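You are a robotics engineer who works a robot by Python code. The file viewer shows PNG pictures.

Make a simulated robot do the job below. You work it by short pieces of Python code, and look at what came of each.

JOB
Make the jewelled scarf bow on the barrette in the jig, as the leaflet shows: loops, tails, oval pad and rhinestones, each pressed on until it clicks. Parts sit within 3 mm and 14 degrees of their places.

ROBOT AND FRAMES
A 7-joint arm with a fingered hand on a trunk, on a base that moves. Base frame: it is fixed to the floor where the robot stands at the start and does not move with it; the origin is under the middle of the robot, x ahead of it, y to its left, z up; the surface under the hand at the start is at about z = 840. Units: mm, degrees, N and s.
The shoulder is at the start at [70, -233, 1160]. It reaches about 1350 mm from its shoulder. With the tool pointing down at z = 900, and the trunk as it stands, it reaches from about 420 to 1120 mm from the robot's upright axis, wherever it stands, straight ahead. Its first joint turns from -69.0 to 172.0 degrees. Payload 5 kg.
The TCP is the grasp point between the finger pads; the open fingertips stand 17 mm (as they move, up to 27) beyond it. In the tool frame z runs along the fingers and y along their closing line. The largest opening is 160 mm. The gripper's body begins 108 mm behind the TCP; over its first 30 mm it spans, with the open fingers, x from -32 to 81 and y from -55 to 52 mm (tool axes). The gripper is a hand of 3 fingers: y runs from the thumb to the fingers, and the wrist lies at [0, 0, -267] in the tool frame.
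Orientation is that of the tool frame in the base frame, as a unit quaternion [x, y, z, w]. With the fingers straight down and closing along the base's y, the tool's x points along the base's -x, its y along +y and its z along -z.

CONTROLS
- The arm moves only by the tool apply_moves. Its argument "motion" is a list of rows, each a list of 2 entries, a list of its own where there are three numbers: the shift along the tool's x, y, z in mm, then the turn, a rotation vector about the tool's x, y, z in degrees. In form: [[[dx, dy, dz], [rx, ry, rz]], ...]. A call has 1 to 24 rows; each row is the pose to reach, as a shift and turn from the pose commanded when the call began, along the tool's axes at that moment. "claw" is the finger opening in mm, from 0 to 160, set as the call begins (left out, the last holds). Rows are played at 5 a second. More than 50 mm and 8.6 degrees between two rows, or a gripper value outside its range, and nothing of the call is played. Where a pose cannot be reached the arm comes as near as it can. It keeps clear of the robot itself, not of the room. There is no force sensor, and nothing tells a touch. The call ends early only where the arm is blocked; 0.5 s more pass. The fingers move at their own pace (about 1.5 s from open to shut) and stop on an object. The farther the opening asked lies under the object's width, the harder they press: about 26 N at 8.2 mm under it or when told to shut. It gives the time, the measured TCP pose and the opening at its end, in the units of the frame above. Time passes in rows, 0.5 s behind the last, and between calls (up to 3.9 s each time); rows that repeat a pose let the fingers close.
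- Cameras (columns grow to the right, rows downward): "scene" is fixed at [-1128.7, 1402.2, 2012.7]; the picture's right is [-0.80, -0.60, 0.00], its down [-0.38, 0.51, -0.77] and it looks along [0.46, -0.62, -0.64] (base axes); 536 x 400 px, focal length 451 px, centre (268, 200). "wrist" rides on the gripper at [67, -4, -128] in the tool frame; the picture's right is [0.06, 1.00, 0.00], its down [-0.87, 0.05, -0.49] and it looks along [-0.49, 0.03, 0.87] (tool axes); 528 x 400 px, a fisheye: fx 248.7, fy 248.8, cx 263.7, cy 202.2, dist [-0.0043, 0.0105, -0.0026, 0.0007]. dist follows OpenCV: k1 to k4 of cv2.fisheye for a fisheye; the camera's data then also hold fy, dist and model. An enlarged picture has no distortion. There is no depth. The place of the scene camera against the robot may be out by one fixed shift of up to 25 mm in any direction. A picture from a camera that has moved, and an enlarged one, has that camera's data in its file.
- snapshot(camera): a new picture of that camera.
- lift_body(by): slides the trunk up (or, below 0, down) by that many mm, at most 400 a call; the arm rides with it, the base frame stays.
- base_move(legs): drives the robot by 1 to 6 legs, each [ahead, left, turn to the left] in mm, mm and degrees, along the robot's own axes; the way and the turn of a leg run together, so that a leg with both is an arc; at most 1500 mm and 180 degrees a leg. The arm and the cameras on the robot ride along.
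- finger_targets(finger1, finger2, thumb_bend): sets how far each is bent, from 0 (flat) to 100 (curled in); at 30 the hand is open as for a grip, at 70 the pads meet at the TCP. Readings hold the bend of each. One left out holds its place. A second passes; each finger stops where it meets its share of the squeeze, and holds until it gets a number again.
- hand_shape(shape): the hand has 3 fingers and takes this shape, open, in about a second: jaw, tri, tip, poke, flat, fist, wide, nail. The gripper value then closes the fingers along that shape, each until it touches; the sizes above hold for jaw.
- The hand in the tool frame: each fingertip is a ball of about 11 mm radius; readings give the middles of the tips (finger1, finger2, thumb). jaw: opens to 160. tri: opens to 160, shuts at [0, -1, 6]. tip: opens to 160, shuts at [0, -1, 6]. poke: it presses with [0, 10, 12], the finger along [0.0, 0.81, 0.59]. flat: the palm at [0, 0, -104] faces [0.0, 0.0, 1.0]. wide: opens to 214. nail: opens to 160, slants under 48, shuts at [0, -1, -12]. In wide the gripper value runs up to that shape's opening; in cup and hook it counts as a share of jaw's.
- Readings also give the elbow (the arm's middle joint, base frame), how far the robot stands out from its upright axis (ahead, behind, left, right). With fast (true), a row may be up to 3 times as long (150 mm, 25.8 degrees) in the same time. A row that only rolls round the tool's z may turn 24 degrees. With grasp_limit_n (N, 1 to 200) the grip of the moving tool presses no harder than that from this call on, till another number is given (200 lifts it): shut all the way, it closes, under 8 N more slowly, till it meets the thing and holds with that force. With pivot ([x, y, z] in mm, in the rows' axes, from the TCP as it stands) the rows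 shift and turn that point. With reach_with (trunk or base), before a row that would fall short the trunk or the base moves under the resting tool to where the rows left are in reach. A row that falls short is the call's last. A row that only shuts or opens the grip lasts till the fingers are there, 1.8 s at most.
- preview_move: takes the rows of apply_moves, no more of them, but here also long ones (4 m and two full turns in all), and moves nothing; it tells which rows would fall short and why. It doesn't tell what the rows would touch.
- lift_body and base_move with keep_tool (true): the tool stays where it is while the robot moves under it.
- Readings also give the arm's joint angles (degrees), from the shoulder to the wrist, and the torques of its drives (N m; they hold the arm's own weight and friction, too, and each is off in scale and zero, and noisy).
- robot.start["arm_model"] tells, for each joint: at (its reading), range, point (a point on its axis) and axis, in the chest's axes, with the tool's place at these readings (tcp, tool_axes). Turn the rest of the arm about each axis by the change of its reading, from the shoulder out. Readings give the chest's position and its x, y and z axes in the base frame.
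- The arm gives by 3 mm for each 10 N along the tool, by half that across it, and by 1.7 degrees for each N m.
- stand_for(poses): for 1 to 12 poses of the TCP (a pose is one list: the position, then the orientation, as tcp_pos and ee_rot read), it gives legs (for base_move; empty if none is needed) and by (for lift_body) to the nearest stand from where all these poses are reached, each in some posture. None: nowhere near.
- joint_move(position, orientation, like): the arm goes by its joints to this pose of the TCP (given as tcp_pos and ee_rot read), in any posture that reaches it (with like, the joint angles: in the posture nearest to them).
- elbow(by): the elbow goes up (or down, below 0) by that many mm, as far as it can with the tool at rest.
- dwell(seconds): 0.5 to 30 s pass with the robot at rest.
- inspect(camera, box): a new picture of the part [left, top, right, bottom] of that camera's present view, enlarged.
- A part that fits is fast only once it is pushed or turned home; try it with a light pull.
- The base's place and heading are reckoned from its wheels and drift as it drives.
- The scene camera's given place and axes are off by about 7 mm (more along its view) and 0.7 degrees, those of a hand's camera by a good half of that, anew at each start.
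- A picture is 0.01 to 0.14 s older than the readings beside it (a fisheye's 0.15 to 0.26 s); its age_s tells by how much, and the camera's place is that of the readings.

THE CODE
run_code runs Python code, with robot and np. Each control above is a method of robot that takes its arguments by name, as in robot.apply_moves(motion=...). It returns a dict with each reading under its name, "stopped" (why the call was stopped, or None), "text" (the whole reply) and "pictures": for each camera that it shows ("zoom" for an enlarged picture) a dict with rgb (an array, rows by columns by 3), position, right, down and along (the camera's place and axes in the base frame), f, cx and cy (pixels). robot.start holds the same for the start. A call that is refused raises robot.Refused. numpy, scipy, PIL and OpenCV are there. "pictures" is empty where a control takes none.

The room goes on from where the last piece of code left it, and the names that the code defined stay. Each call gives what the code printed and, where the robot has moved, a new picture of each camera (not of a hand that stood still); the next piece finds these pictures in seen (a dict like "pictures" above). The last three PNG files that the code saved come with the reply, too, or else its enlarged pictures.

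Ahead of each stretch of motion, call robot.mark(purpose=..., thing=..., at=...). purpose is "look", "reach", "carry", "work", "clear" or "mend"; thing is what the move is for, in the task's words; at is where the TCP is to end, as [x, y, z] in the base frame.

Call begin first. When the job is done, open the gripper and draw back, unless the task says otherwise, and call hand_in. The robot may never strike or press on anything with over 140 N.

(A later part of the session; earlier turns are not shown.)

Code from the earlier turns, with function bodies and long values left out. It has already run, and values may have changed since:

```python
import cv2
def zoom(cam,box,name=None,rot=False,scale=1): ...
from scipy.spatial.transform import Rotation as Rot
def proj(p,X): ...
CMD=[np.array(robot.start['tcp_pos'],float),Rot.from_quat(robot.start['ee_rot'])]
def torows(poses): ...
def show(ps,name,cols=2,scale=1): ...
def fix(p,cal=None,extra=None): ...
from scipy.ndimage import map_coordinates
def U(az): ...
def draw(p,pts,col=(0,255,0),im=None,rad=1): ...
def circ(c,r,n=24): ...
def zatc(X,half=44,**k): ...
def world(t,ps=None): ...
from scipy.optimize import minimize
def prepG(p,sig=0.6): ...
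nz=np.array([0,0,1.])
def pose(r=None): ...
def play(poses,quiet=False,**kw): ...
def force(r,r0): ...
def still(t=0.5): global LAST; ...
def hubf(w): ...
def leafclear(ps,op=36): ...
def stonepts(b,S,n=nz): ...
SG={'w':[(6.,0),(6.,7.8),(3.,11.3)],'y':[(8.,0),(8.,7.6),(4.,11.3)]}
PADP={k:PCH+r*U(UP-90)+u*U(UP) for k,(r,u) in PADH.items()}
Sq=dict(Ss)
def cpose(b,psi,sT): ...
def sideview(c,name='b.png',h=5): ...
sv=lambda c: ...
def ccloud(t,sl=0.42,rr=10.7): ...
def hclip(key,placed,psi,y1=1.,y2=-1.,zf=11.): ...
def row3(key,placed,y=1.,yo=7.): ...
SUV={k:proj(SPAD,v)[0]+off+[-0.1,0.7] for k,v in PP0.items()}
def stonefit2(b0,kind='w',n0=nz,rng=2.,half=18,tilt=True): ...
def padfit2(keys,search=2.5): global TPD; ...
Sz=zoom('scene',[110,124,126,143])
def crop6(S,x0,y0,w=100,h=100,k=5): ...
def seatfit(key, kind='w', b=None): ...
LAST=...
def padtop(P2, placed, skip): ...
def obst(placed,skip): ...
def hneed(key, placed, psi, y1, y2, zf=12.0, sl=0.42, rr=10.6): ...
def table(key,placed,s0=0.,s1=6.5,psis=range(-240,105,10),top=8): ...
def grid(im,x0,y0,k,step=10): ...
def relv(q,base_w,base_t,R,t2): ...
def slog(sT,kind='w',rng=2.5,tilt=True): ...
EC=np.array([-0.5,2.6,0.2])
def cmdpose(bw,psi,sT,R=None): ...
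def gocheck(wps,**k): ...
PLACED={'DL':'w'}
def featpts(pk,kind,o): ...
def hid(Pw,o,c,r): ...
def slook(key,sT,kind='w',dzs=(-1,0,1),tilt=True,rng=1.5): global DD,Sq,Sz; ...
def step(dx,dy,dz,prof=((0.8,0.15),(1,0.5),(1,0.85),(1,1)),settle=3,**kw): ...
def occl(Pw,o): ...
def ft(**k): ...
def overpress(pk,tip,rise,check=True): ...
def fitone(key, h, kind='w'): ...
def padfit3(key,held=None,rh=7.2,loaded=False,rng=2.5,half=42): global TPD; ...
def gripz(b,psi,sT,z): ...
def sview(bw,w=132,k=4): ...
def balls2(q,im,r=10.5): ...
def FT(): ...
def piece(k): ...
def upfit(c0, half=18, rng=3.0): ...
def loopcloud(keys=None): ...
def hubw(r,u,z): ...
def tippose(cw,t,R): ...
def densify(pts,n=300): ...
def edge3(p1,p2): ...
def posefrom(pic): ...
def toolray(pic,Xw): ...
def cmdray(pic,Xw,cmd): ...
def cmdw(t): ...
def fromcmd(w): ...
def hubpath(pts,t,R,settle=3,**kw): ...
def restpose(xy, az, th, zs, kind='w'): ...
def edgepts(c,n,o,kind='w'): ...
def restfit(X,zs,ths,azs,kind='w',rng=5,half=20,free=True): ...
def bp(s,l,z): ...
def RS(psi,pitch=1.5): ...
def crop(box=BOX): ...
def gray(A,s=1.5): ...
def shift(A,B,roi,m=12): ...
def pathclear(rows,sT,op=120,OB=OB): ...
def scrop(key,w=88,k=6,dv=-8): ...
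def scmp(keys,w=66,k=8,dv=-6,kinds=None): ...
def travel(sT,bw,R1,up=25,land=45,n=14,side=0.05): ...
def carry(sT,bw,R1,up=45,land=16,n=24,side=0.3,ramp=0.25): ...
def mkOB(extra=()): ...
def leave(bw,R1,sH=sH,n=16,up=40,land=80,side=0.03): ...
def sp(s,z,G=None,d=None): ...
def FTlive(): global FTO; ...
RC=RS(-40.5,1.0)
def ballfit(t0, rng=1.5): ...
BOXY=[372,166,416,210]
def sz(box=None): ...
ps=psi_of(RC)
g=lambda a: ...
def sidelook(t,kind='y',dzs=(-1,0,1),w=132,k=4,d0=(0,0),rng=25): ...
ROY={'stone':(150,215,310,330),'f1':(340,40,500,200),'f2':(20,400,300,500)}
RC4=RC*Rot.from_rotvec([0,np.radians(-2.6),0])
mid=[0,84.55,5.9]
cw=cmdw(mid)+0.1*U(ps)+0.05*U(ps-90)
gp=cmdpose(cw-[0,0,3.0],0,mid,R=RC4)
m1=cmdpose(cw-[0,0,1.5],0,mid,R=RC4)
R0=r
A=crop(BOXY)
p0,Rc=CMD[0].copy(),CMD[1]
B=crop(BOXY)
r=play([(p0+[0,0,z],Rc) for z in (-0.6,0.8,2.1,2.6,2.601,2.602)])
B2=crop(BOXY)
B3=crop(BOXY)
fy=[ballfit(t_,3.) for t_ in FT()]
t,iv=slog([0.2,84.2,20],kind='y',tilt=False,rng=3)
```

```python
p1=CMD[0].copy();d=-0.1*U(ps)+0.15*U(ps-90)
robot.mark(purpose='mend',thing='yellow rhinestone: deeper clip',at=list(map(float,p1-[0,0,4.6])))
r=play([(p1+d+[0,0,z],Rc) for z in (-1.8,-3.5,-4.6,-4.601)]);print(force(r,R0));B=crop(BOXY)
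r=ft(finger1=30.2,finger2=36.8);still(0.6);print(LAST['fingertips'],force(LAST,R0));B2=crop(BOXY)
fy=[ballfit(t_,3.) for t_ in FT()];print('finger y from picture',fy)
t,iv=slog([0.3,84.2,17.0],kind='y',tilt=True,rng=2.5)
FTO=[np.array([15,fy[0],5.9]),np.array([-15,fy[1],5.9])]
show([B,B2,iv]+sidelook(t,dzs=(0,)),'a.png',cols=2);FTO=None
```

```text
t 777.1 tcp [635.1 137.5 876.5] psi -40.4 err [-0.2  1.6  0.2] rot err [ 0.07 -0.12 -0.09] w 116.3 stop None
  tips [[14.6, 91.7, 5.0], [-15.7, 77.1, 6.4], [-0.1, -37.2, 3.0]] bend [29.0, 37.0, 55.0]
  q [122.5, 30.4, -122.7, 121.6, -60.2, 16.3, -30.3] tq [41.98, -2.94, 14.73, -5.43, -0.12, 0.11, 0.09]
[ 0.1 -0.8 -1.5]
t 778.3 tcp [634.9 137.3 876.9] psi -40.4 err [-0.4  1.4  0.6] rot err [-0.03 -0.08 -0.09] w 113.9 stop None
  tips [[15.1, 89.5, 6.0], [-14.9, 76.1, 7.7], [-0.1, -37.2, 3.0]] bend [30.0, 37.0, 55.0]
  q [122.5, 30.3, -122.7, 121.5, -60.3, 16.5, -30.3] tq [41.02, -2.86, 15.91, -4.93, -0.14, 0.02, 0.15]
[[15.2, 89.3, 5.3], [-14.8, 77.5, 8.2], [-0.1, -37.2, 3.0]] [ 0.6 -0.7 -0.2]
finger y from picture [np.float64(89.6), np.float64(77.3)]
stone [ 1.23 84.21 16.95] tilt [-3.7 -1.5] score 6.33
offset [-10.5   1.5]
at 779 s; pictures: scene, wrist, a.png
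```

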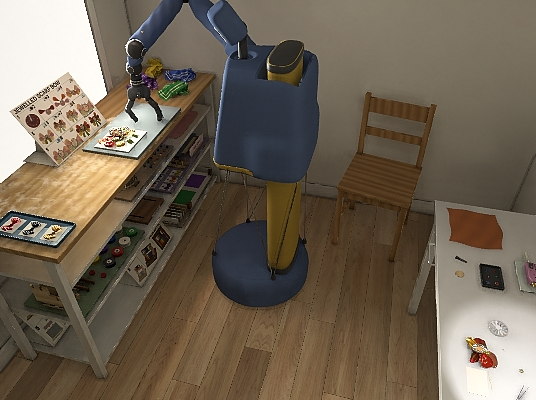

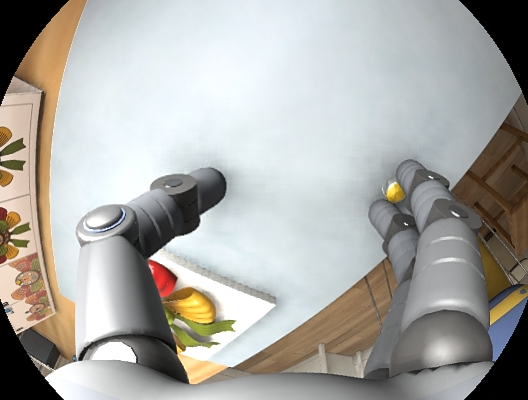

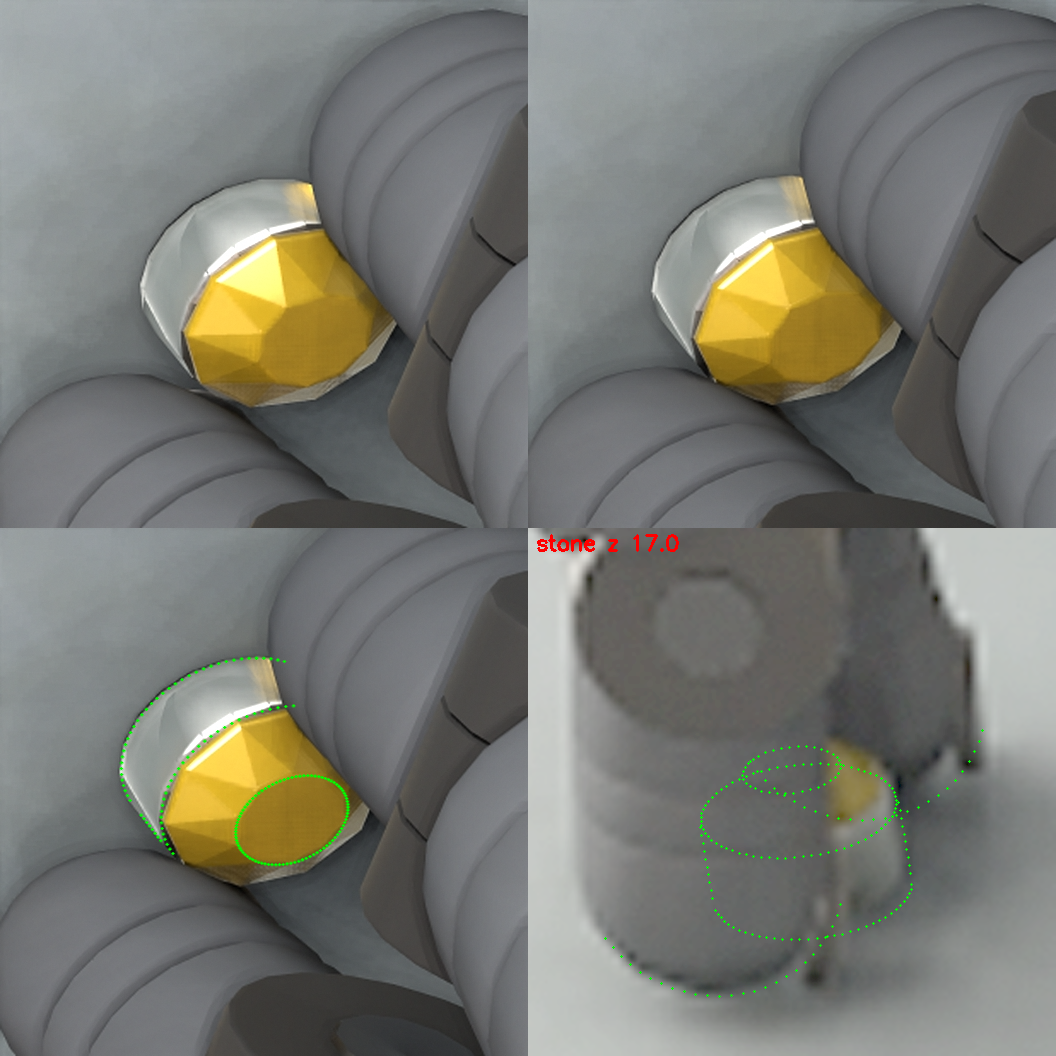

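```python
print(SG)
print(LAST['text'])
A0=crop(BOXY)
t,iv=slog([1.2,84.2,17],kind='y')
show([A0,iv],'a.png')
show(sidelook(t),'b.png',cols=3)
print(FT())
```

```text
{'w': [(6.0, 0), (6.0, 7.8), (3.0, 11.3)], 'y': [(8.0, 0), (8.0, 7.6), (4.0, 11.3)]}
time: 778.9
tcp_pos: [635.0, 137.4, 877.0]
ee_rot: [0.938, -0.346, -0.02, -0.014]
gripper_width: 113.8
shape: fingers
bend: [31.0, 36.0, 55.0]
fingertips: [[15.2, 89.3, 5.3], [-14.8, 77.5, 8.2], [-0.1, -37.2, 3.0]]
joint angles: [122.5, 30.3, -122.7, 121.5, -60.3, 16.6, -30.4]
joint torques: [41.02, -2.46, 14.68, -4.04, -0.2, 0.14, 0.11]
elbow: [648.0, -268.8, 1414.5]
trunk travel left (down, up): [-549.0, 391.0]
robot x, y, heading: [-4.1, 0.6, 21.4]
stands out: [726.0, 280.0, 280.0, 588.0]
chest position: [6.8, -2.4, 1160.2]
chest axes: [[0.9304, 0.3666, -0.0042], [-0.3665, 0.9304, 0.0033], [0.0051, -0.0015, 1.0]]
stone [ 1.25 84.22 17.  ] tilt [-3.9 -1.4] score 6.45
offset [-12.   1.]
[array([15. , 90.6,  5.9]), array([-15. ,  77.4,   5.9])]
at 779 s; pictures: a.png, b.png
```

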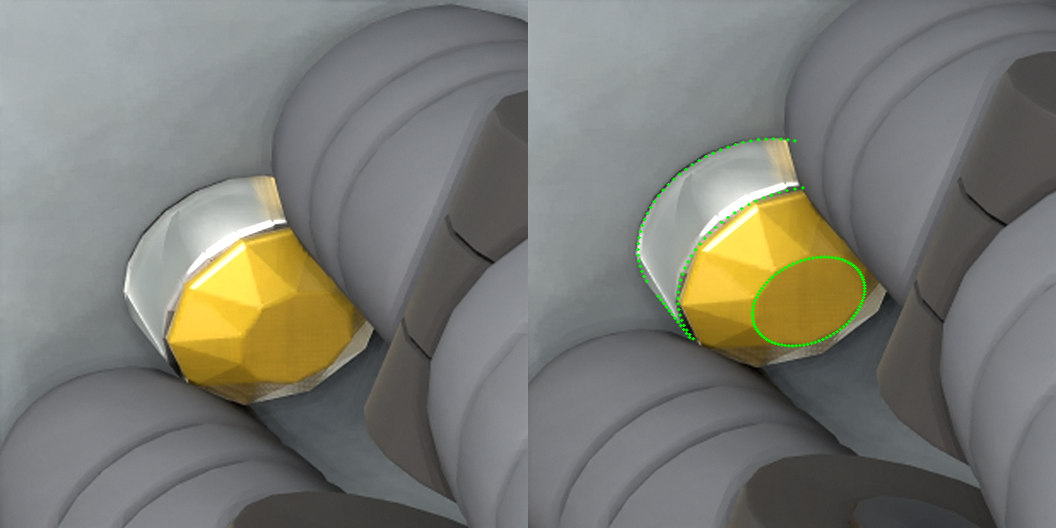

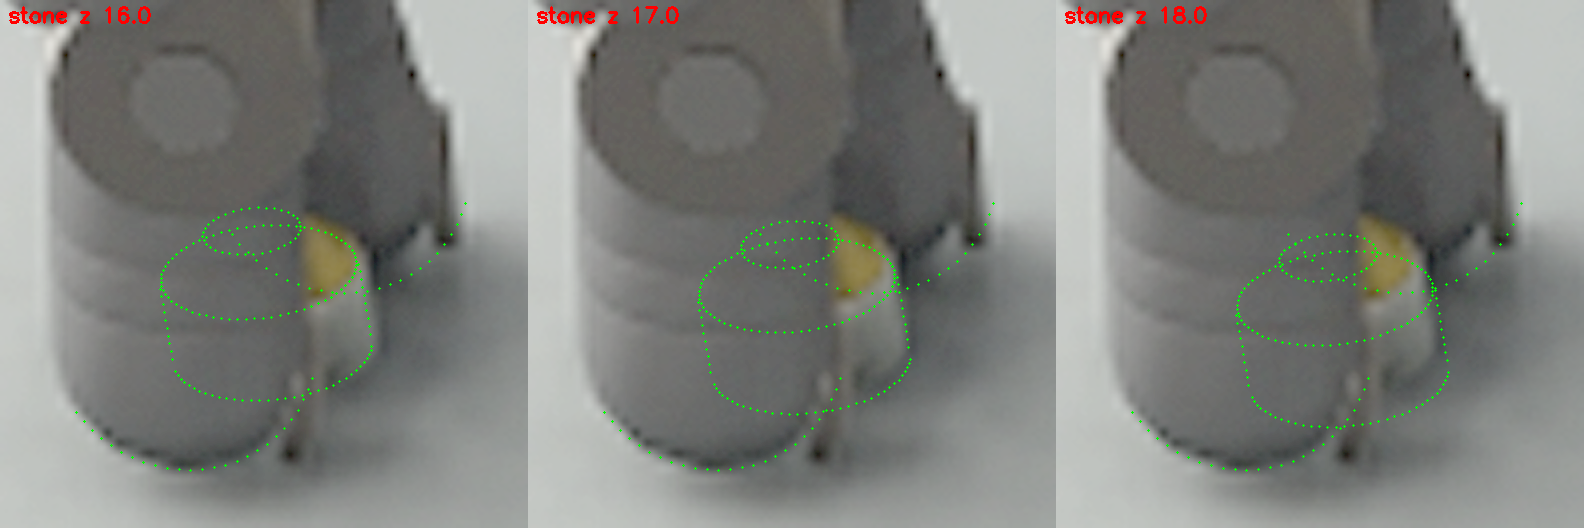

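```python
robot.mark(purpose="carry",thing="yellow rhinestone",at=[float(x) for x in CMD[0]+[0,0,5]])
r=step(0,0,5,prof=((0,0.15),(0,0.4),(0,0.7),(0,0.9),(0,1)),settle=3)
A1=crop(BOXY)
print({k:shift(A0,A1,v) for k,v in ROY.items()})
t,iv=slog([1.2,84.2,17],kind='y')
show([A0,A1,iv],'a.png',cols=3)
show(sidelook(t),'b.png',cols=3)
```

```text
t 780.6 tcp [635.6 139.  880.6] psi -40.5 err [ 0.3  3.1 -0.7] rot err [ 0.07 -0.12  0.02] w 113.3 stop None
  tips [[14.4, 89.1, 6.9], [-14.6, 78.3, 8.5], [-0.1, -37.2, 3.0]] bend [31.0, 36.0, 55.0]
  q [122.8, 30.4, -122.4, 121.6, -60.4, 16.6, -30.2] tq [42.32, -2.0, 14.57, -6.85, -0.17, -0.03, -0.05]
{'stone': array([-3.3,  0.1]), 'f1': array([-2.6, -0.7]), 'f2': array([ 2.4, -0.1])}
stone [ 1.26 83.95 17.  ] tilt [-3.5 -0.9] score 6.40
offset [-10.   2.]
at 781 s; pictures: scene, wrist, a.png, b.png
```

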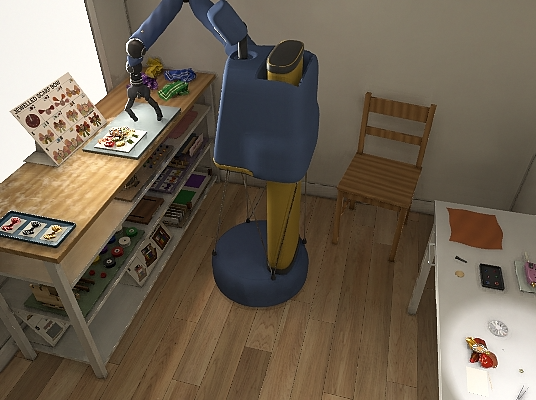

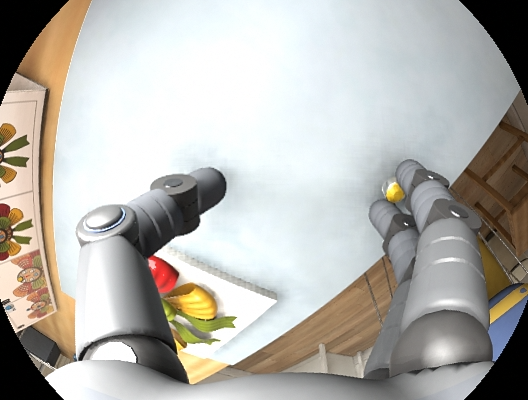

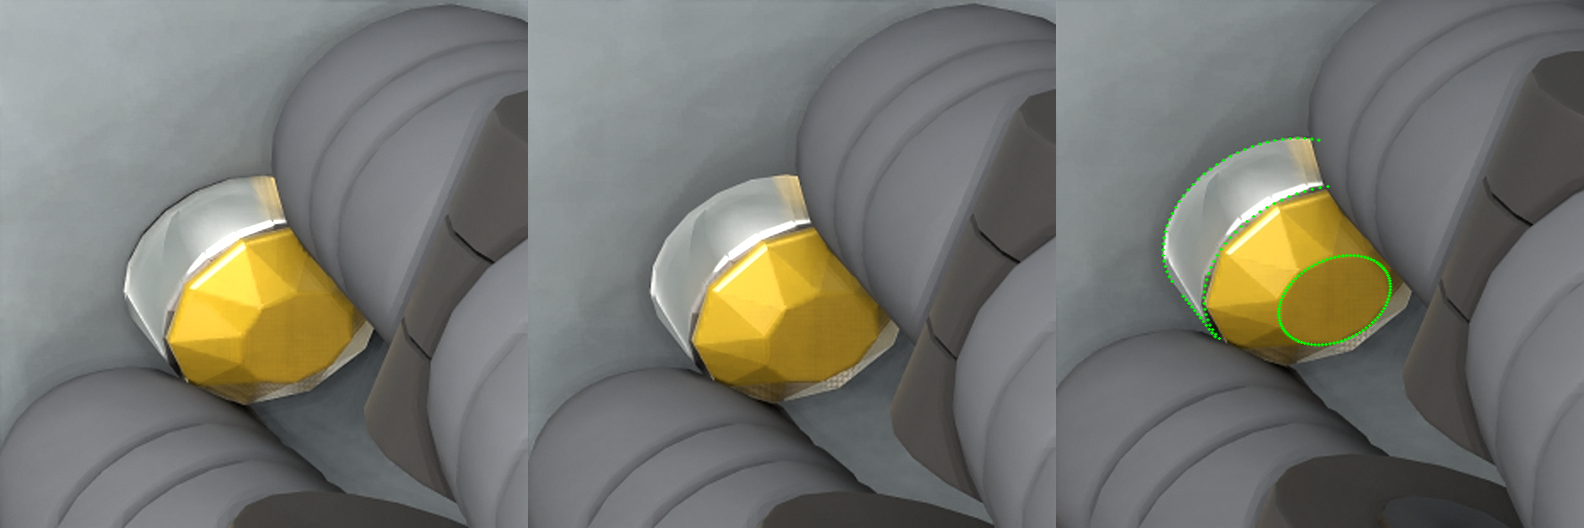

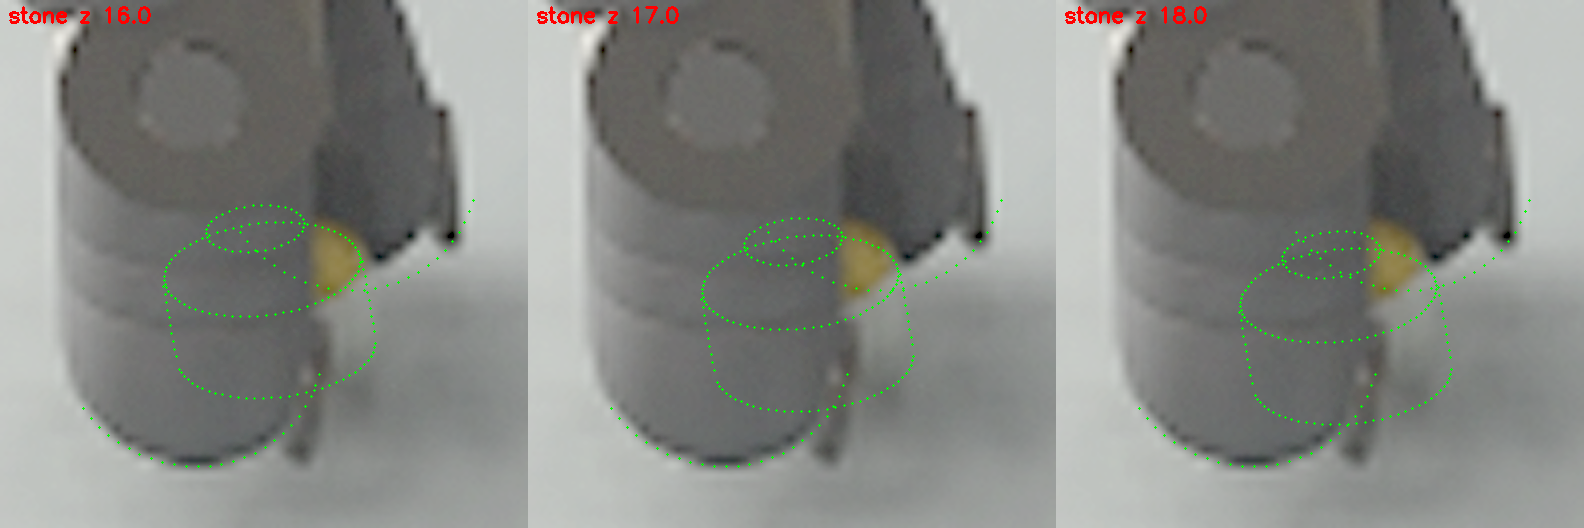

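```python
ims=[A1]
for i in range(2):
    still(1.0);A=crop(BOXY);ims.append(A)
    print({k:shift(A1,A,v) for k,v in ROY.items()},LAST['fingertips'])
t,iv=slog([1.2,84.0,17],kind='y')
show(ims,'a.png',cols=3)
print(PADP['c'],TPD['c'],cmdw(t),world(t),EC)
```

```text
{'stone': array([0., 0.]), 'f1': array([0., 0.]), 'f2': array([-0., -0.])} [[14.4, 89.1, 6.9], [-14.6, 78.3, 8.5], [-0.1, -37.2, 3.0]]
{'stone': array([0., 0.]), 'f1': array([-0.,  0.]), 'f2': array([-0., -0.])} [[14.4, 89.1, 6.9], [-14.6, 78.3, 8.5], [-0.1, -37.2, 3.0]]
stone [ 1.25 83.89 17.  ] tilt [-3.2 -0.6] score 6.43
[601.1 335.  903. ] [601.78800017 335.41172108 903.62105238] [580.84456806  74.67111842 863.00591969] [580.63523175  75.64608364 862.25706728] [-0.5  2.6  0.2]
at 783 s; pictures: scene, wrist, a.png
```

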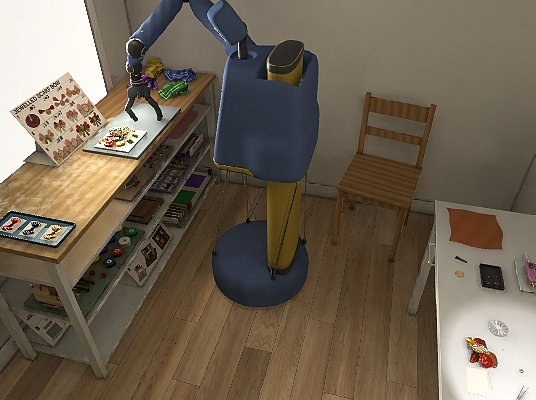

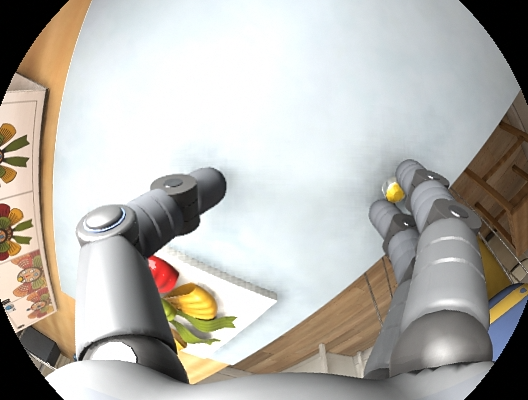

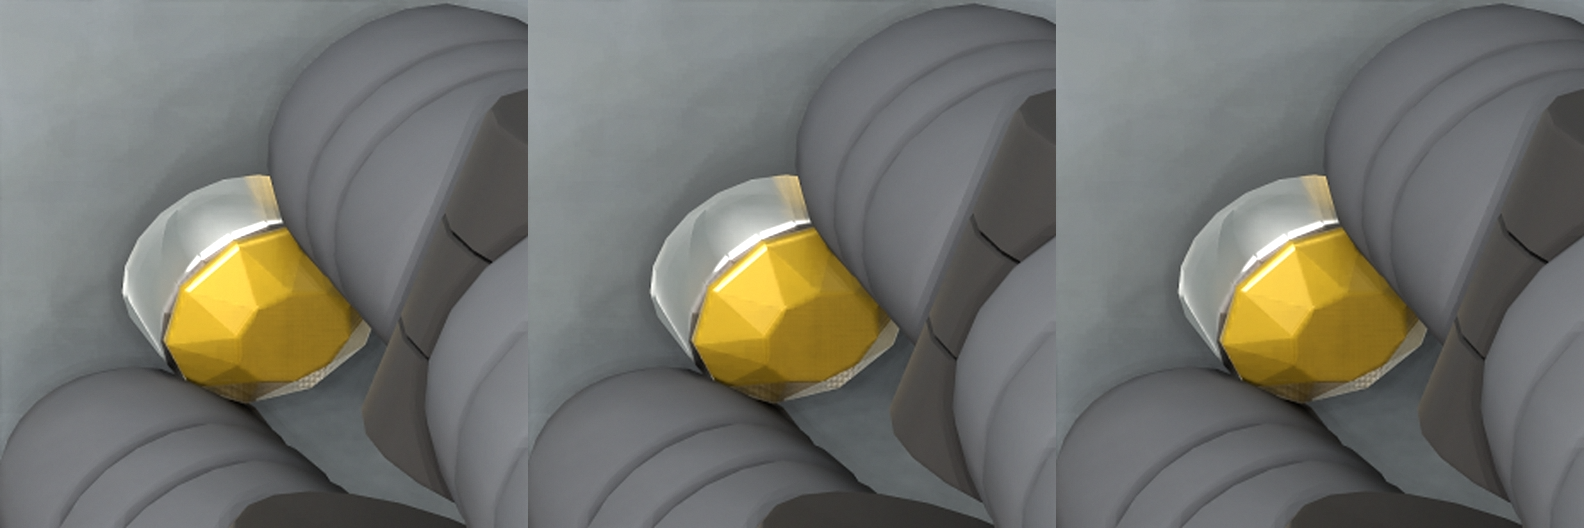

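```python
for ps in (-36,-38,-40.5,-43,-46,-49):
    print(ps,[round(float(hneed('c',PLACED,ps,s,-s,zf=10.6,sl=0.1)),1) for s in (5.7,7,8.5,10,11,12)])
sY=np.array([1.25,83.9,16.7])
OBy=mkOB()
bw=PADP['c']+[1,0.9,-3.35+13]
for up,land in ((45,36),(55,40)):
    rows=carry(sY,bw,CMD[1],up=up,land=land,n=24,side=0.3,ramp=0.25)
    out=[]
    for p,R in rows:
        f=lambda t:p+EC+R.apply(t)
        d=[np.linalg.norm(OBy-f(t),axis=1).min()-r_ for t,r_ in (([15,89.5,6],11),([-15,78,6],11),([0,-38,4],11),(sY-[0,0,3],8.5))]
        out.append(np.r_[hubf(f(sY)),np.round(d,1),leafclear((p,R),52),f([0,-38,15])[2]])
    print(np.round(np.array(out),1))
    P=np.array([p for p,_ in rows]);print(np.round(np.linalg.norm(np.diff(P,axis=0),axis=1)*5))
print(robot.preview_move(motion=torows(rows))['text'])
```

```text
-36 [9.8, 9.0, 8.2, 8.2, 7.7, 8.3]
-38 [9.5, 8.5, 8.2, 8.1, 8.4, 8.9]
-40.5 [8.9, 8.2, 8.2, 8.5, 9.0, 9.5]
-43 [8.3, 8.2, 8.2, 9.1, 9.6, 10.0]
-46 [8.3, 8.2, 9.0, 9.8, 10.2, 10.4]
-49 [8.3, 8.7, 9.6, 10.3, 10.6, 10.8]
[[ 235.  -115.9  864.3  172.7  144.7   73.6  161.9  147.9  868.2]
 [ 233.6 -115.2  868.3  171.2  143.2   72.4  160.2  149.3  872.2]
 [ 229.7 -113.3  874.7  167.1  139.2   69.3  155.8  151.   878.6]
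 [ 222.7 -109.8  882.3  159.9  132.1   63.7  148.2  151.9  886.2]
 [ 212.8 -104.9  889.9  150.   122.3   56.8  138.   151.7  893.8]
 [ 201.2  -99.1  896.8  138.5  111.1   49.9  126.2  150.3  900.7]
 [ 189.   -93.   902.7  126.6   99.7   44.4  114.   148.2  906.6]
 [ 176.6  -86.8  907.8  114.8   88.5   41.   101.9  145.4  911.6]
 [ 163.9  -80.5  912.1  103.1   77.8   40.    90.1  142.3  916. ]
 [ 151.   -74.1  915.8   91.8   67.6   41.2   78.6  138.7  919.7]
 [ 138.   -67.7  919.    81.    58.6   36.8   67.7  134.8  922.8]
 [ 125.   -61.2  921.6   70.8   51.    35.    57.7  130.6  925.5]
 [ 111.8  -54.6  923.7   61.7   45.6   35.7   49.2  126.1  927.5]
 [  98.6  -48.   925.2   54.    42.8   38.4   42.6  121.3  929.1]
 [  85.4  -41.5  926.2   48.1   35.2   43.6   38.6  116.2  930. ]
 [  72.1  -34.9  926.5   40.5   30.3   44.9   29.5  110.7  930.4]
 [  58.8  -28.3  926.2   32.2   28.8   48.5   23.3  104.9  930.1]
 [  45.6  -21.7  925.1   26.4   18.7   54.7   21.6   98.7  929. ]
 [  32.6  -15.2  923.1   24.2   12.8   54.5   12.5   92.2  927. ]
 [  20.9   -9.4  920.4   15.5   11.5   52.1    4.3   85.8  924.3]
 [  11.4   -4.7  917.4    8.8    8.2   51.2    2.3   80.2  921.3]
 [   4.9   -1.4  914.7    5.3    5.3   51.2    5.1   76.   918.6]
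 [   1.4    0.3  913.1    2.6    4.4   51.3    4.    73.7  917. ]
 [   0.5    0.8  912.6    2.     4.3   51.3    3.6   73.1  916.5]]
[21. 39. 55. 67. 73. 74. 74. 74. 74. 74. 74. 74. 74. 74. 74. 74. 74. 73. 67. 55. 39. 21.  5.]
[[ 235.  -115.9  864.3  172.8  144.7   73.6  161.9  147.9  868.2]
 [ 233.9 -115.3  868.5  171.6  143.5   72.7  160.5  149.6  872.4]
 [ 230.6 -113.7  875.5  168.2  140.2   70.3  156.8  151.8  879.4]
 [ 224.3 -110.6  884.   161.8  134.1   65.7  150.1  153.5  887.9]
 [ 214.9 -105.9  892.7  152.7  125.1   59.7  140.6  154.   896.5]
 [ 203.5 -100.2  900.4  141.7  114.5   53.6  129.3  153.1  904.3]
 [ 191.4  -94.2  906.9  130.2  103.6   48.7  117.5  151.3  910.8]
 [ 178.8  -87.9  912.3  118.6   92.7   45.6  105.7  148.8  916.2]
 [ 165.9  -81.5  916.9  107.1   82.2   44.7   94.   145.6  920.8]
 [ 152.9  -75.   920.7   95.9   72.3   45.8   82.7  142.1  924.6]
 [ 139.7  -68.5  923.8   85.1   63.3   41.3   71.9  138.1  927.7]
 [ 126.4  -61.9  926.3   75.    55.8   39.3   62.   133.7  930.2]
 [ 113.   -55.2  928.2   65.8   50.2   39.7   53.5  129.   932. ]
 [  99.6  -48.5  929.4   58.    46.7   42.    46.8  123.9  933.3]
 [  86.1  -41.8  930.    51.8   38.9   46.5   41.9  118.5  933.9]
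 [  72.6  -35.1  929.9   43.5   33.7   47.    32.6  112.7  933.8]
 [  59.2  -28.4  929.1   34.9   31.1   50.    26.2  106.5  932.9]
 [  45.8  -21.8  927.4   28.7   20.8   55.7   23.8  100.   931.3]
 [  32.7  -15.2  924.8   25.9   14.5   56.    13.8   93.1  928.7]
 [  20.9   -9.4  921.5   16.3   12.6   53.     5.3   86.3  925.4]
 [  11.4   -4.7  918.     9.3    8.7   51.7    2.9   80.5  921.9]
 [   4.9   -1.4  915.     5.5    5.5   51.4    5.3   76.2  918.9]
 [   1.4    0.3  913.1    2.6    4.5   51.3    4.1   73.7  917. ]
 [   0.5    0.8  912.6    2.     4.3   51.3    3.6   73.1  916.5]]
[22. 39. 56. 68. 74. 75. 75. 75. 75. 75. 75. 75. 75. 75. 75. 75. 75. 74. 68. 56. 39. 22.  5.]
every row is in reach
fingertips at the last pose, as now bent (base frame): [[609.0, 323.0, 921.0], [594.0, 351.0, 922.0], [680.0, 429.0, 928.0]]
at 783 s; pictures: scene, wrist
```

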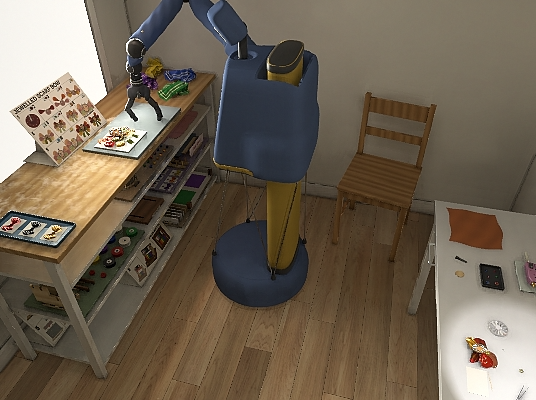

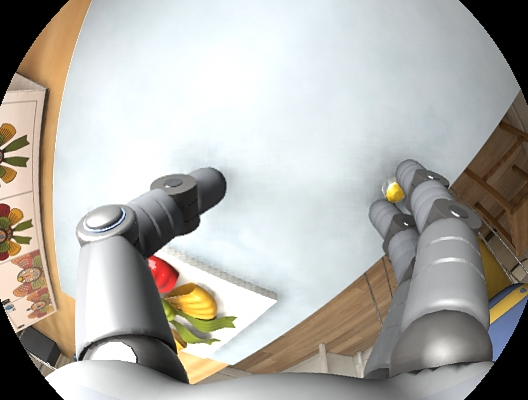

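```python
bw=PADP['c']+[1,0.9,-3.35+14]
rows=carry(sY,bw,CMD[1],up=45,land=46,n=24,side=0.27,ramp=0.25)
out=[]
for p,R in rows:
    f=lambda t:p+EC+R.apply(t)
    out.append([np.linalg.norm(OBy-f(t),axis=1).min()-r_ for t,r_ in (([15,89.5,6],11),([-15,78,6],11),([0,-38,4],11),(sY-[0,0,3],8.5))])
print(np.round(np.array(out).min(0),1))
assert np.array(out).min()>2.5
robot.mark(purpose="carry",thing="yellow rhinestone",at=[float(x) for x in rows[-1][0]])
r=play(rows)
still(0.5)
A2=crop(BOXY)
print({k:shift(A1,A2,v) for k,v in ROY.items()})
t,n=slook('c',sY,kind='y')
```

```text
[ 2.9  5.2 38.5  4.6]
t 787.6 tcp [655.2 399.  930.8] psi -40.5 err [-1.3  1.8 -0.9] rot err [ 0.07 -0.12  0.02] w 113.3 stop None
  tips [[14.4, 89.1, 6.9], [-14.6, 78.3, 8.5], [-0.1, -37.2, 3.0]] bend [31.0, 36.0, 55.0]
  q [120.2, 6.0, -117.1, 93.4, -61.5, 28.8, -29.9] tq [48.23, 5.82, 14.82, -8.88, -0.14, -0.04, 0.18]
{'stone': array([-0.4, -0.9]), 'f1': array([-1. , -0.1]), 'f2': array([ 0.8, -0.3])}
pad fit [1.06 2.57 0.93 0.57] score 6.27 461 pts; c peg in tool [ 1.8  84.95 27.96]
stone base [ 1.28 83.79 16.7 ] axis (tool x,y) [ 0.2 -0.3] 6.33
-1 base minus seat (tool x, tool y, up) [-0.49 -0.32 13.64]
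0 base minus seat (tool x, tool y, up) [ 0.01 -0.94 14.64]
1 base minus seat (tool x, tool y, up) [ 0.51 -1.57 15.64]
at 788 s; pictures: scene, wrist, b.png, a.png
```

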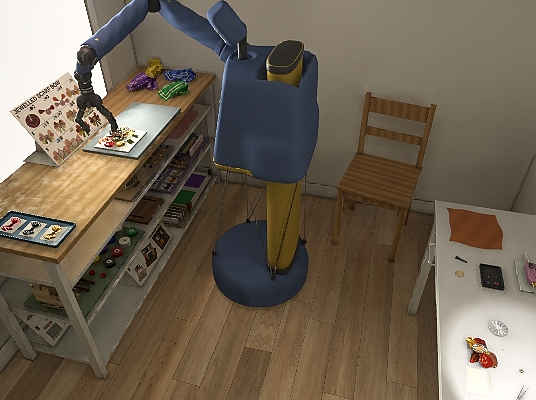

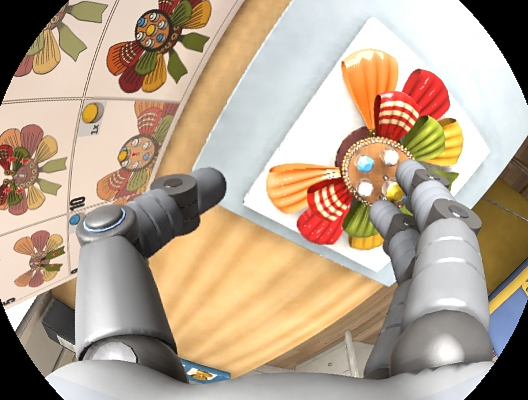

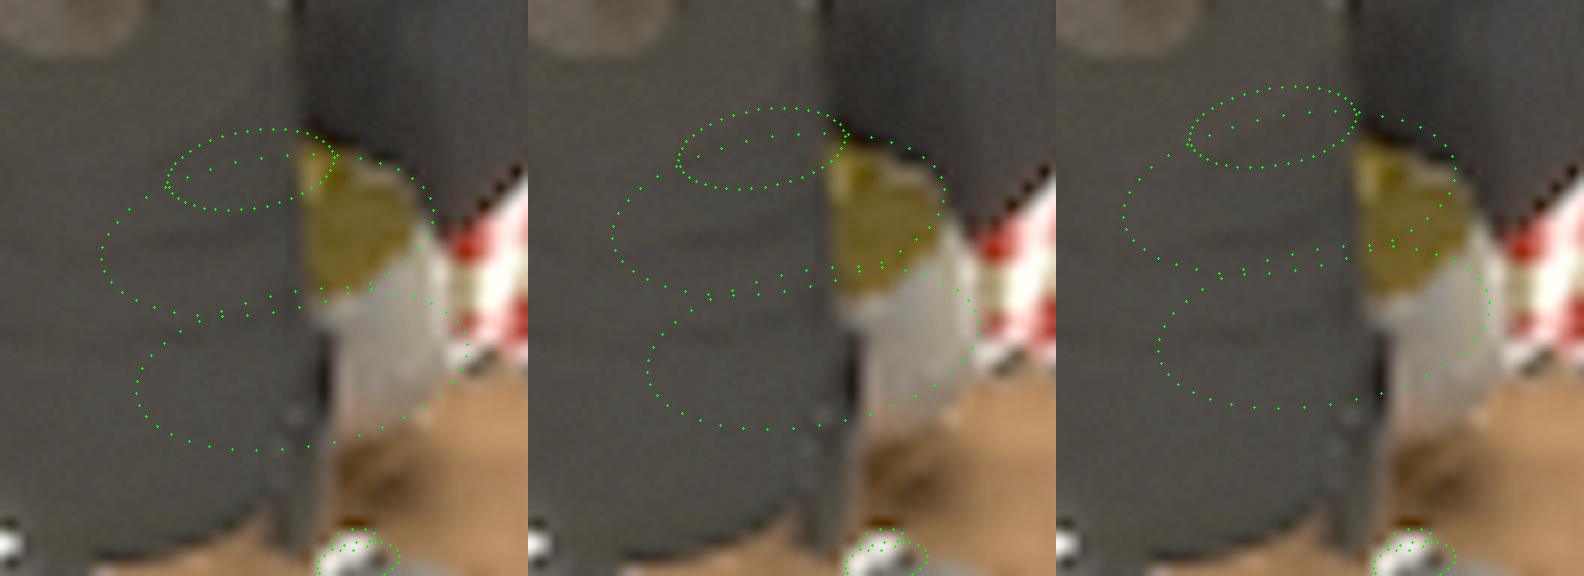

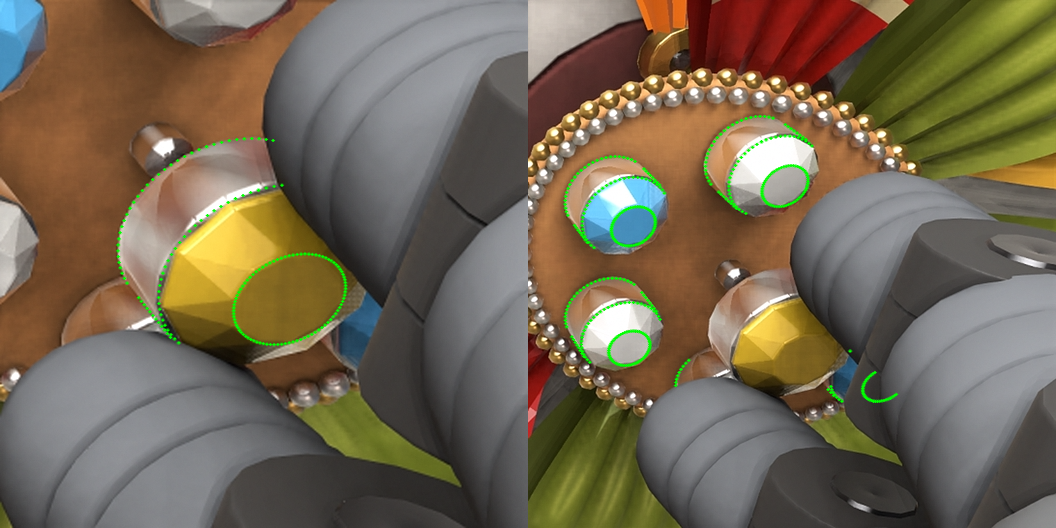

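```python
print(ballfit([15,89.5,6]),ballfit([-15,78,6]))
im=cv2.resize(Sz['rgb'],None,fx=3,fy=3,interpolation=cv2.INTER_CUBIC);im=(255*(im/255.)**0.6).astype(np.uint8)
im2=im.copy()
P=[]
for f in ([15,89.5,6],[-15,78,6]):
    b=world(f);dd=b-Sq['position'];dd/=np.linalg.norm(dd);P.append(b+10.5*Rot.align_vectors([dd],[nz])[0].apply(circ([0,0,0],1,70)))
for k in PLACED:P.append(stonepts(TPD[k]-[0,0,3.35],SG['w'],nz))
for a,b_ in (proj(Sq,np.vstack(P))+0.5)*3:cv2.circle(im2,(int(a),int(b_)),1,(0,255,0),-1)
print(im.shape)
show([im[200:1100,200:1100],im2[200:1100,200:1100]],'a.png')
```

```text
89.1 77.6
(1200, 1608, 3)
at 788 s; pictures: a.png
```

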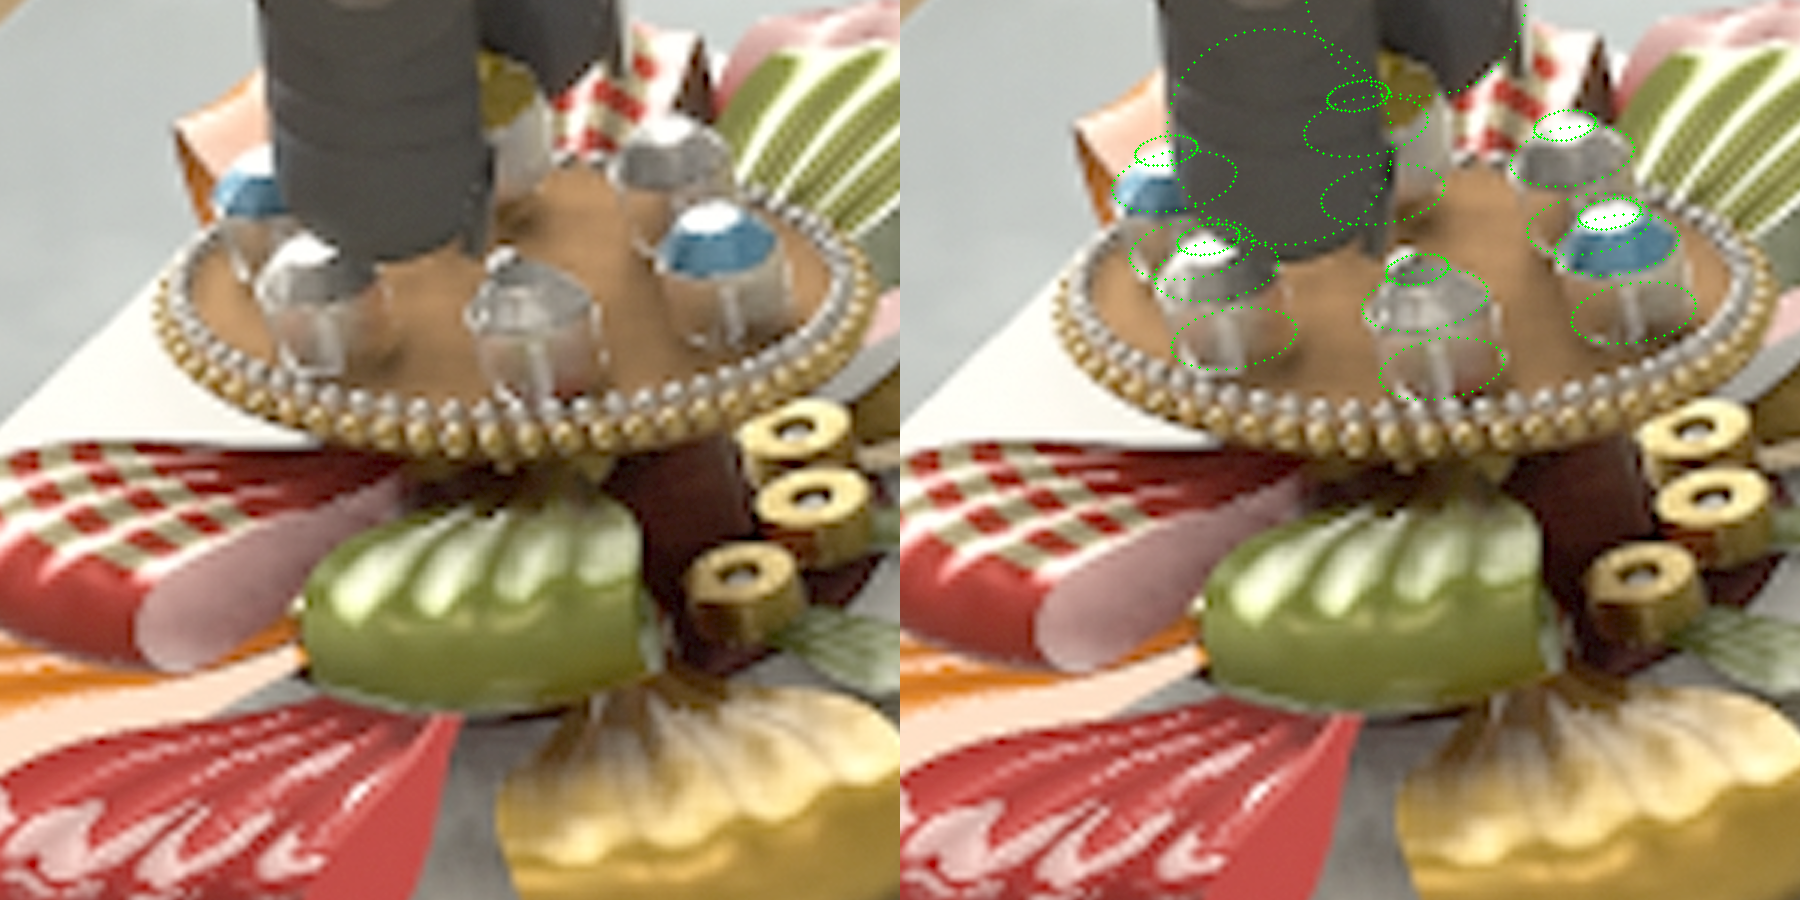

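```python
Sb=zoom('scene',[110,124,126,140]);off=np.mean([SUV[k]-proj(Sz,TPD[k])[0] for k in SUV],0);qb=dict(Sb);qb['cx']+=off[0];qb['cy']+=off[1]
Gs=prepG(Sb,1.0)
def fit2(t0,wmask,smask):
    pw=zatc(world(t0),26);qw=fix(pw);Gw=prepG(pw,1.2);Rr=pose()[1]
    def ring(c,o):d=c-o;d/=np.linalg.norm(d);return Rot.align_vectors([d],[nz])[0].apply(circ([0,0,0],1,120))
    def e(G,q,c,D,r,d):
        A_=proj(q,c+D*(r+d));B_=proj(q,c+D*(r-d));return np.mean(np.sqrt(np.minimum(np.linalg.norm([map_coordinates(g,[A_[:,1],A_[:,0]],order=1,mode='nearest')-map_coordinates(g,[B_[:,1],B_[:,0]],order=1,mode='nearest') for g in G],axis=0),60)+1))
    c0=world(t0);Dw=ring(c0,qw['position']);Dw=Dw[wmask(Rr.inv().apply(Dw))];Ds=ring(c0,qb['position']);Ds=Ds[smask(Ds)]
    def sc(x,d=0.25):c=world(x);return e(Gw,qw,c,Dw,10.4,d)+e(Gs,qb,c,Ds,10.4,d*1.6)
    g=[np.array(t0)+[a,b,c] for a in np.arange(-3,3.1,.5) for b in np.arange(-2,2.1,.5) for c in np.arange(-2,3.1,.5)]
    x0=max(g,key=lambda x:sc(x,0.4));s=minimize(lambda x:-sc(x),x0,method='Nelder-Mead',options=dict(initial_simplex=np.vstack([x0,x0+0.3*np.eye(3)]),xatol=.02))
    c=world(s.x);return s.x,draw(pw,c+10.4*Dw),c+10.4*Ds
f2,iw2,P2=fit2([-15,77.8,6.],lambda D:(D[:,1]<-0.3)|((D[:,0]>0.5)&(D[:,1]<0.0)),lambda D:(D[:,2]<-0.45))
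f1,iw1,P1=fit2([15,89.3,6.],lambda D:((D[:,1]<-0.3)&(D[:,0]>-0.2))|((D[:,0]>0.5)&(D[:,1]<0.0)),lambda D:(D[:,2]<-0.3)&(D@qb['right']>0.25))
print(np.round(f1,2),np.round(f2,2))
k=4;x0,y0=130,110
im=(255*(crop6(Sb,x0,y0,200,200,k)/255.)**0.6).astype(np.uint8).copy();im0=im.copy()
NP=[np.array([world(x) for x in ccloud(f,0.1)[-56:-28]]) for f in (f1,f2)]
for a,b_ in (proj(qb,np.vstack([P1,P2]+NP))-[x0,y0]+0.5)*k:cv2.circle(im,(int(a),int(b_)),1,(0,255,0),-1)
show([im0,im],'a.png');show([iw1,iw2],'b.png')
```

```text
[15.   89.78  7.72] [-15.44  78.05   7.77]
at 788 s; pictures: a.png, b.png
```

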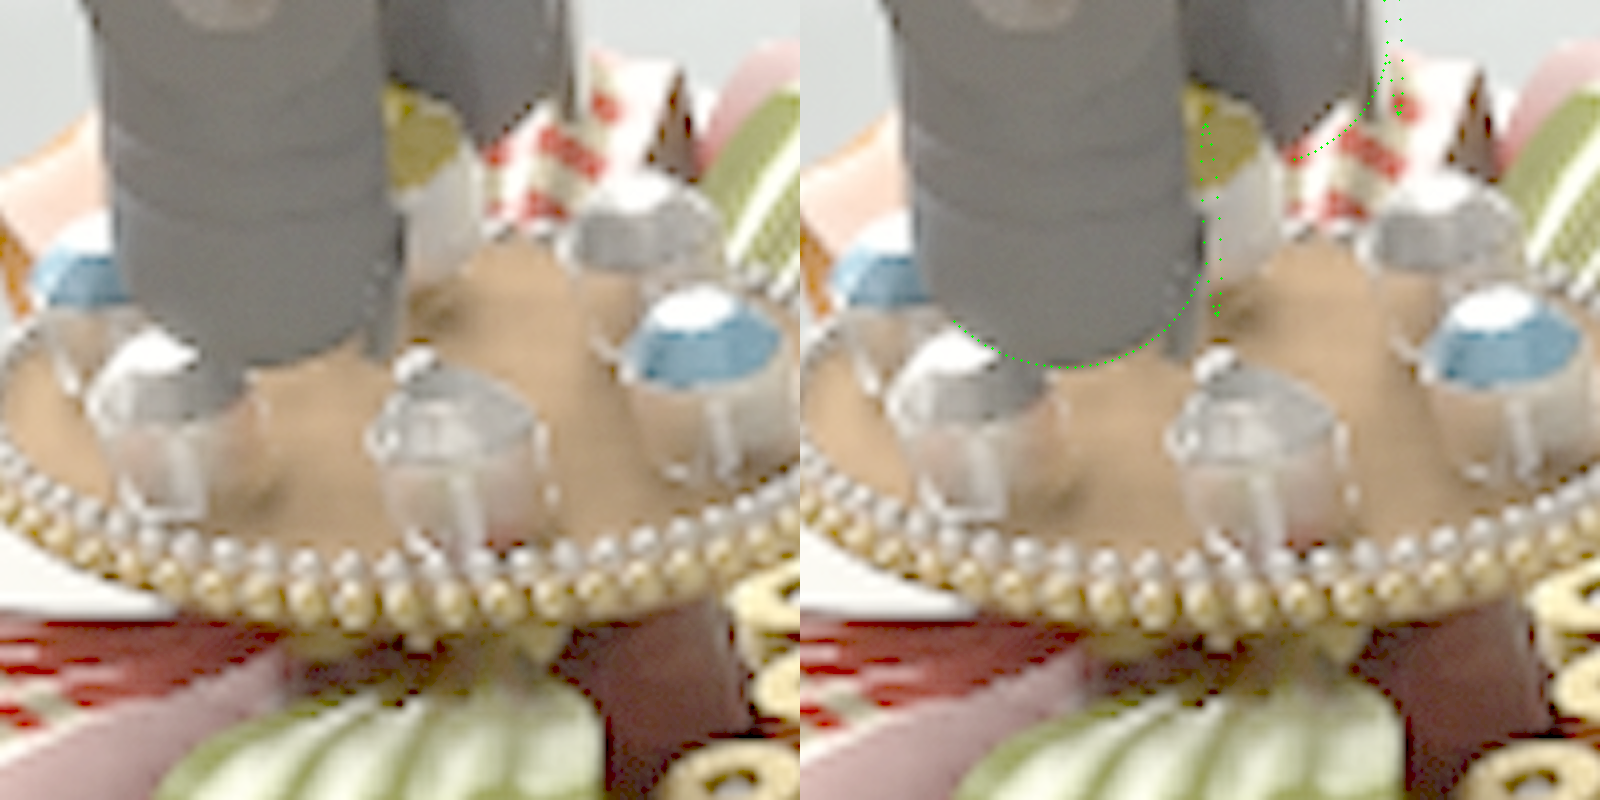

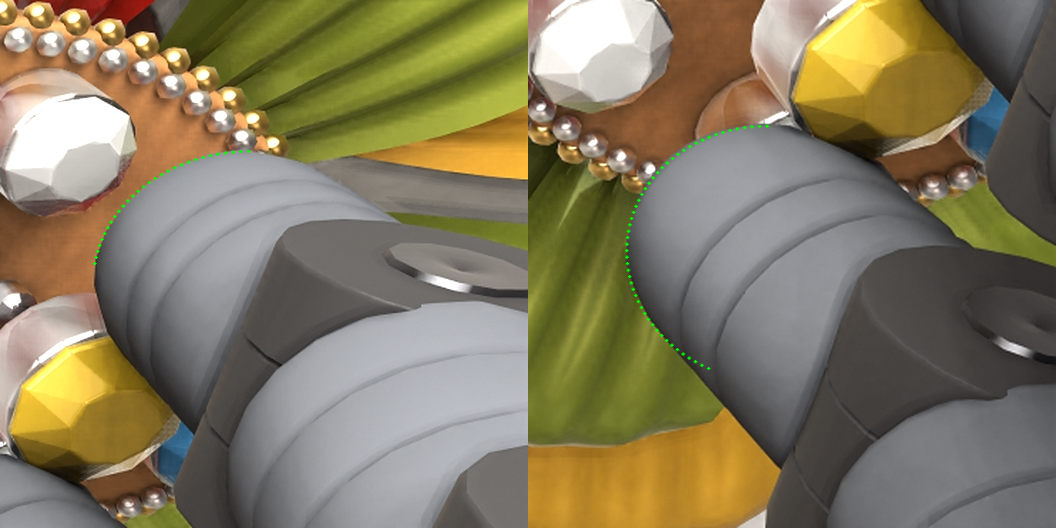

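```python
robot.mark(purpose="carry",thing="yellow rhinestone",at=[float(x) for x in CMD[0]-[0,0,3.4]])
r=step(0.25,0.55,-3.4)
A3=crop(BOXY)
print({k:shift(A2,A3,v) for k,v in ROY.items()})
t,n=slook('c',np.array([1.28,83.8,16.7]),kind='y',dzs=(-1.2,-0.6,0))
```

```text
t 789.6 tcp [655.5 398.8 928.3] psi -40.4 err [-0.9  2.2  0.1] rot err [-0.03 -0.08 -0.09] w 113.3 stop None
  tips [[14.4, 89.1, 6.9], [-14.6, 78.3, 8.5], [-0.1, -37.2, 3.0]] bend [31.0, 36.0, 55.0]
  q [120.0, 6.1, -117.2, 93.5, -61.4, 28.5, -29.9] tq [48.92, 5.33, 14.27, -9.64, -0.13, 0.26, 0.16]
{'stone': array([0. , 0.1]), 'f1': array([0., 0.]), 'f2': array([0.1, 0.1])}
pad fit [0.61 2.55 0.69 0.59] score 6.24 471 pts; c peg in tool [ 1.15 84.52 24.34]
stone base [ 1.34 83.75 16.7 ] axis (tool x,y) [-0.3 -0.1] 6.41
-1.2 base minus seat (tool x, tool y, up) [-0.05  0.13  9.79]
-0.6 base minus seat (tool x, tool y, up) [ 0.25 -0.25 10.39]
0 base minus seat (tool x, tool y, up) [ 0.55 -0.62 10.99]
at 790 s; pictures: scene, wrist, b.png, a.png
```

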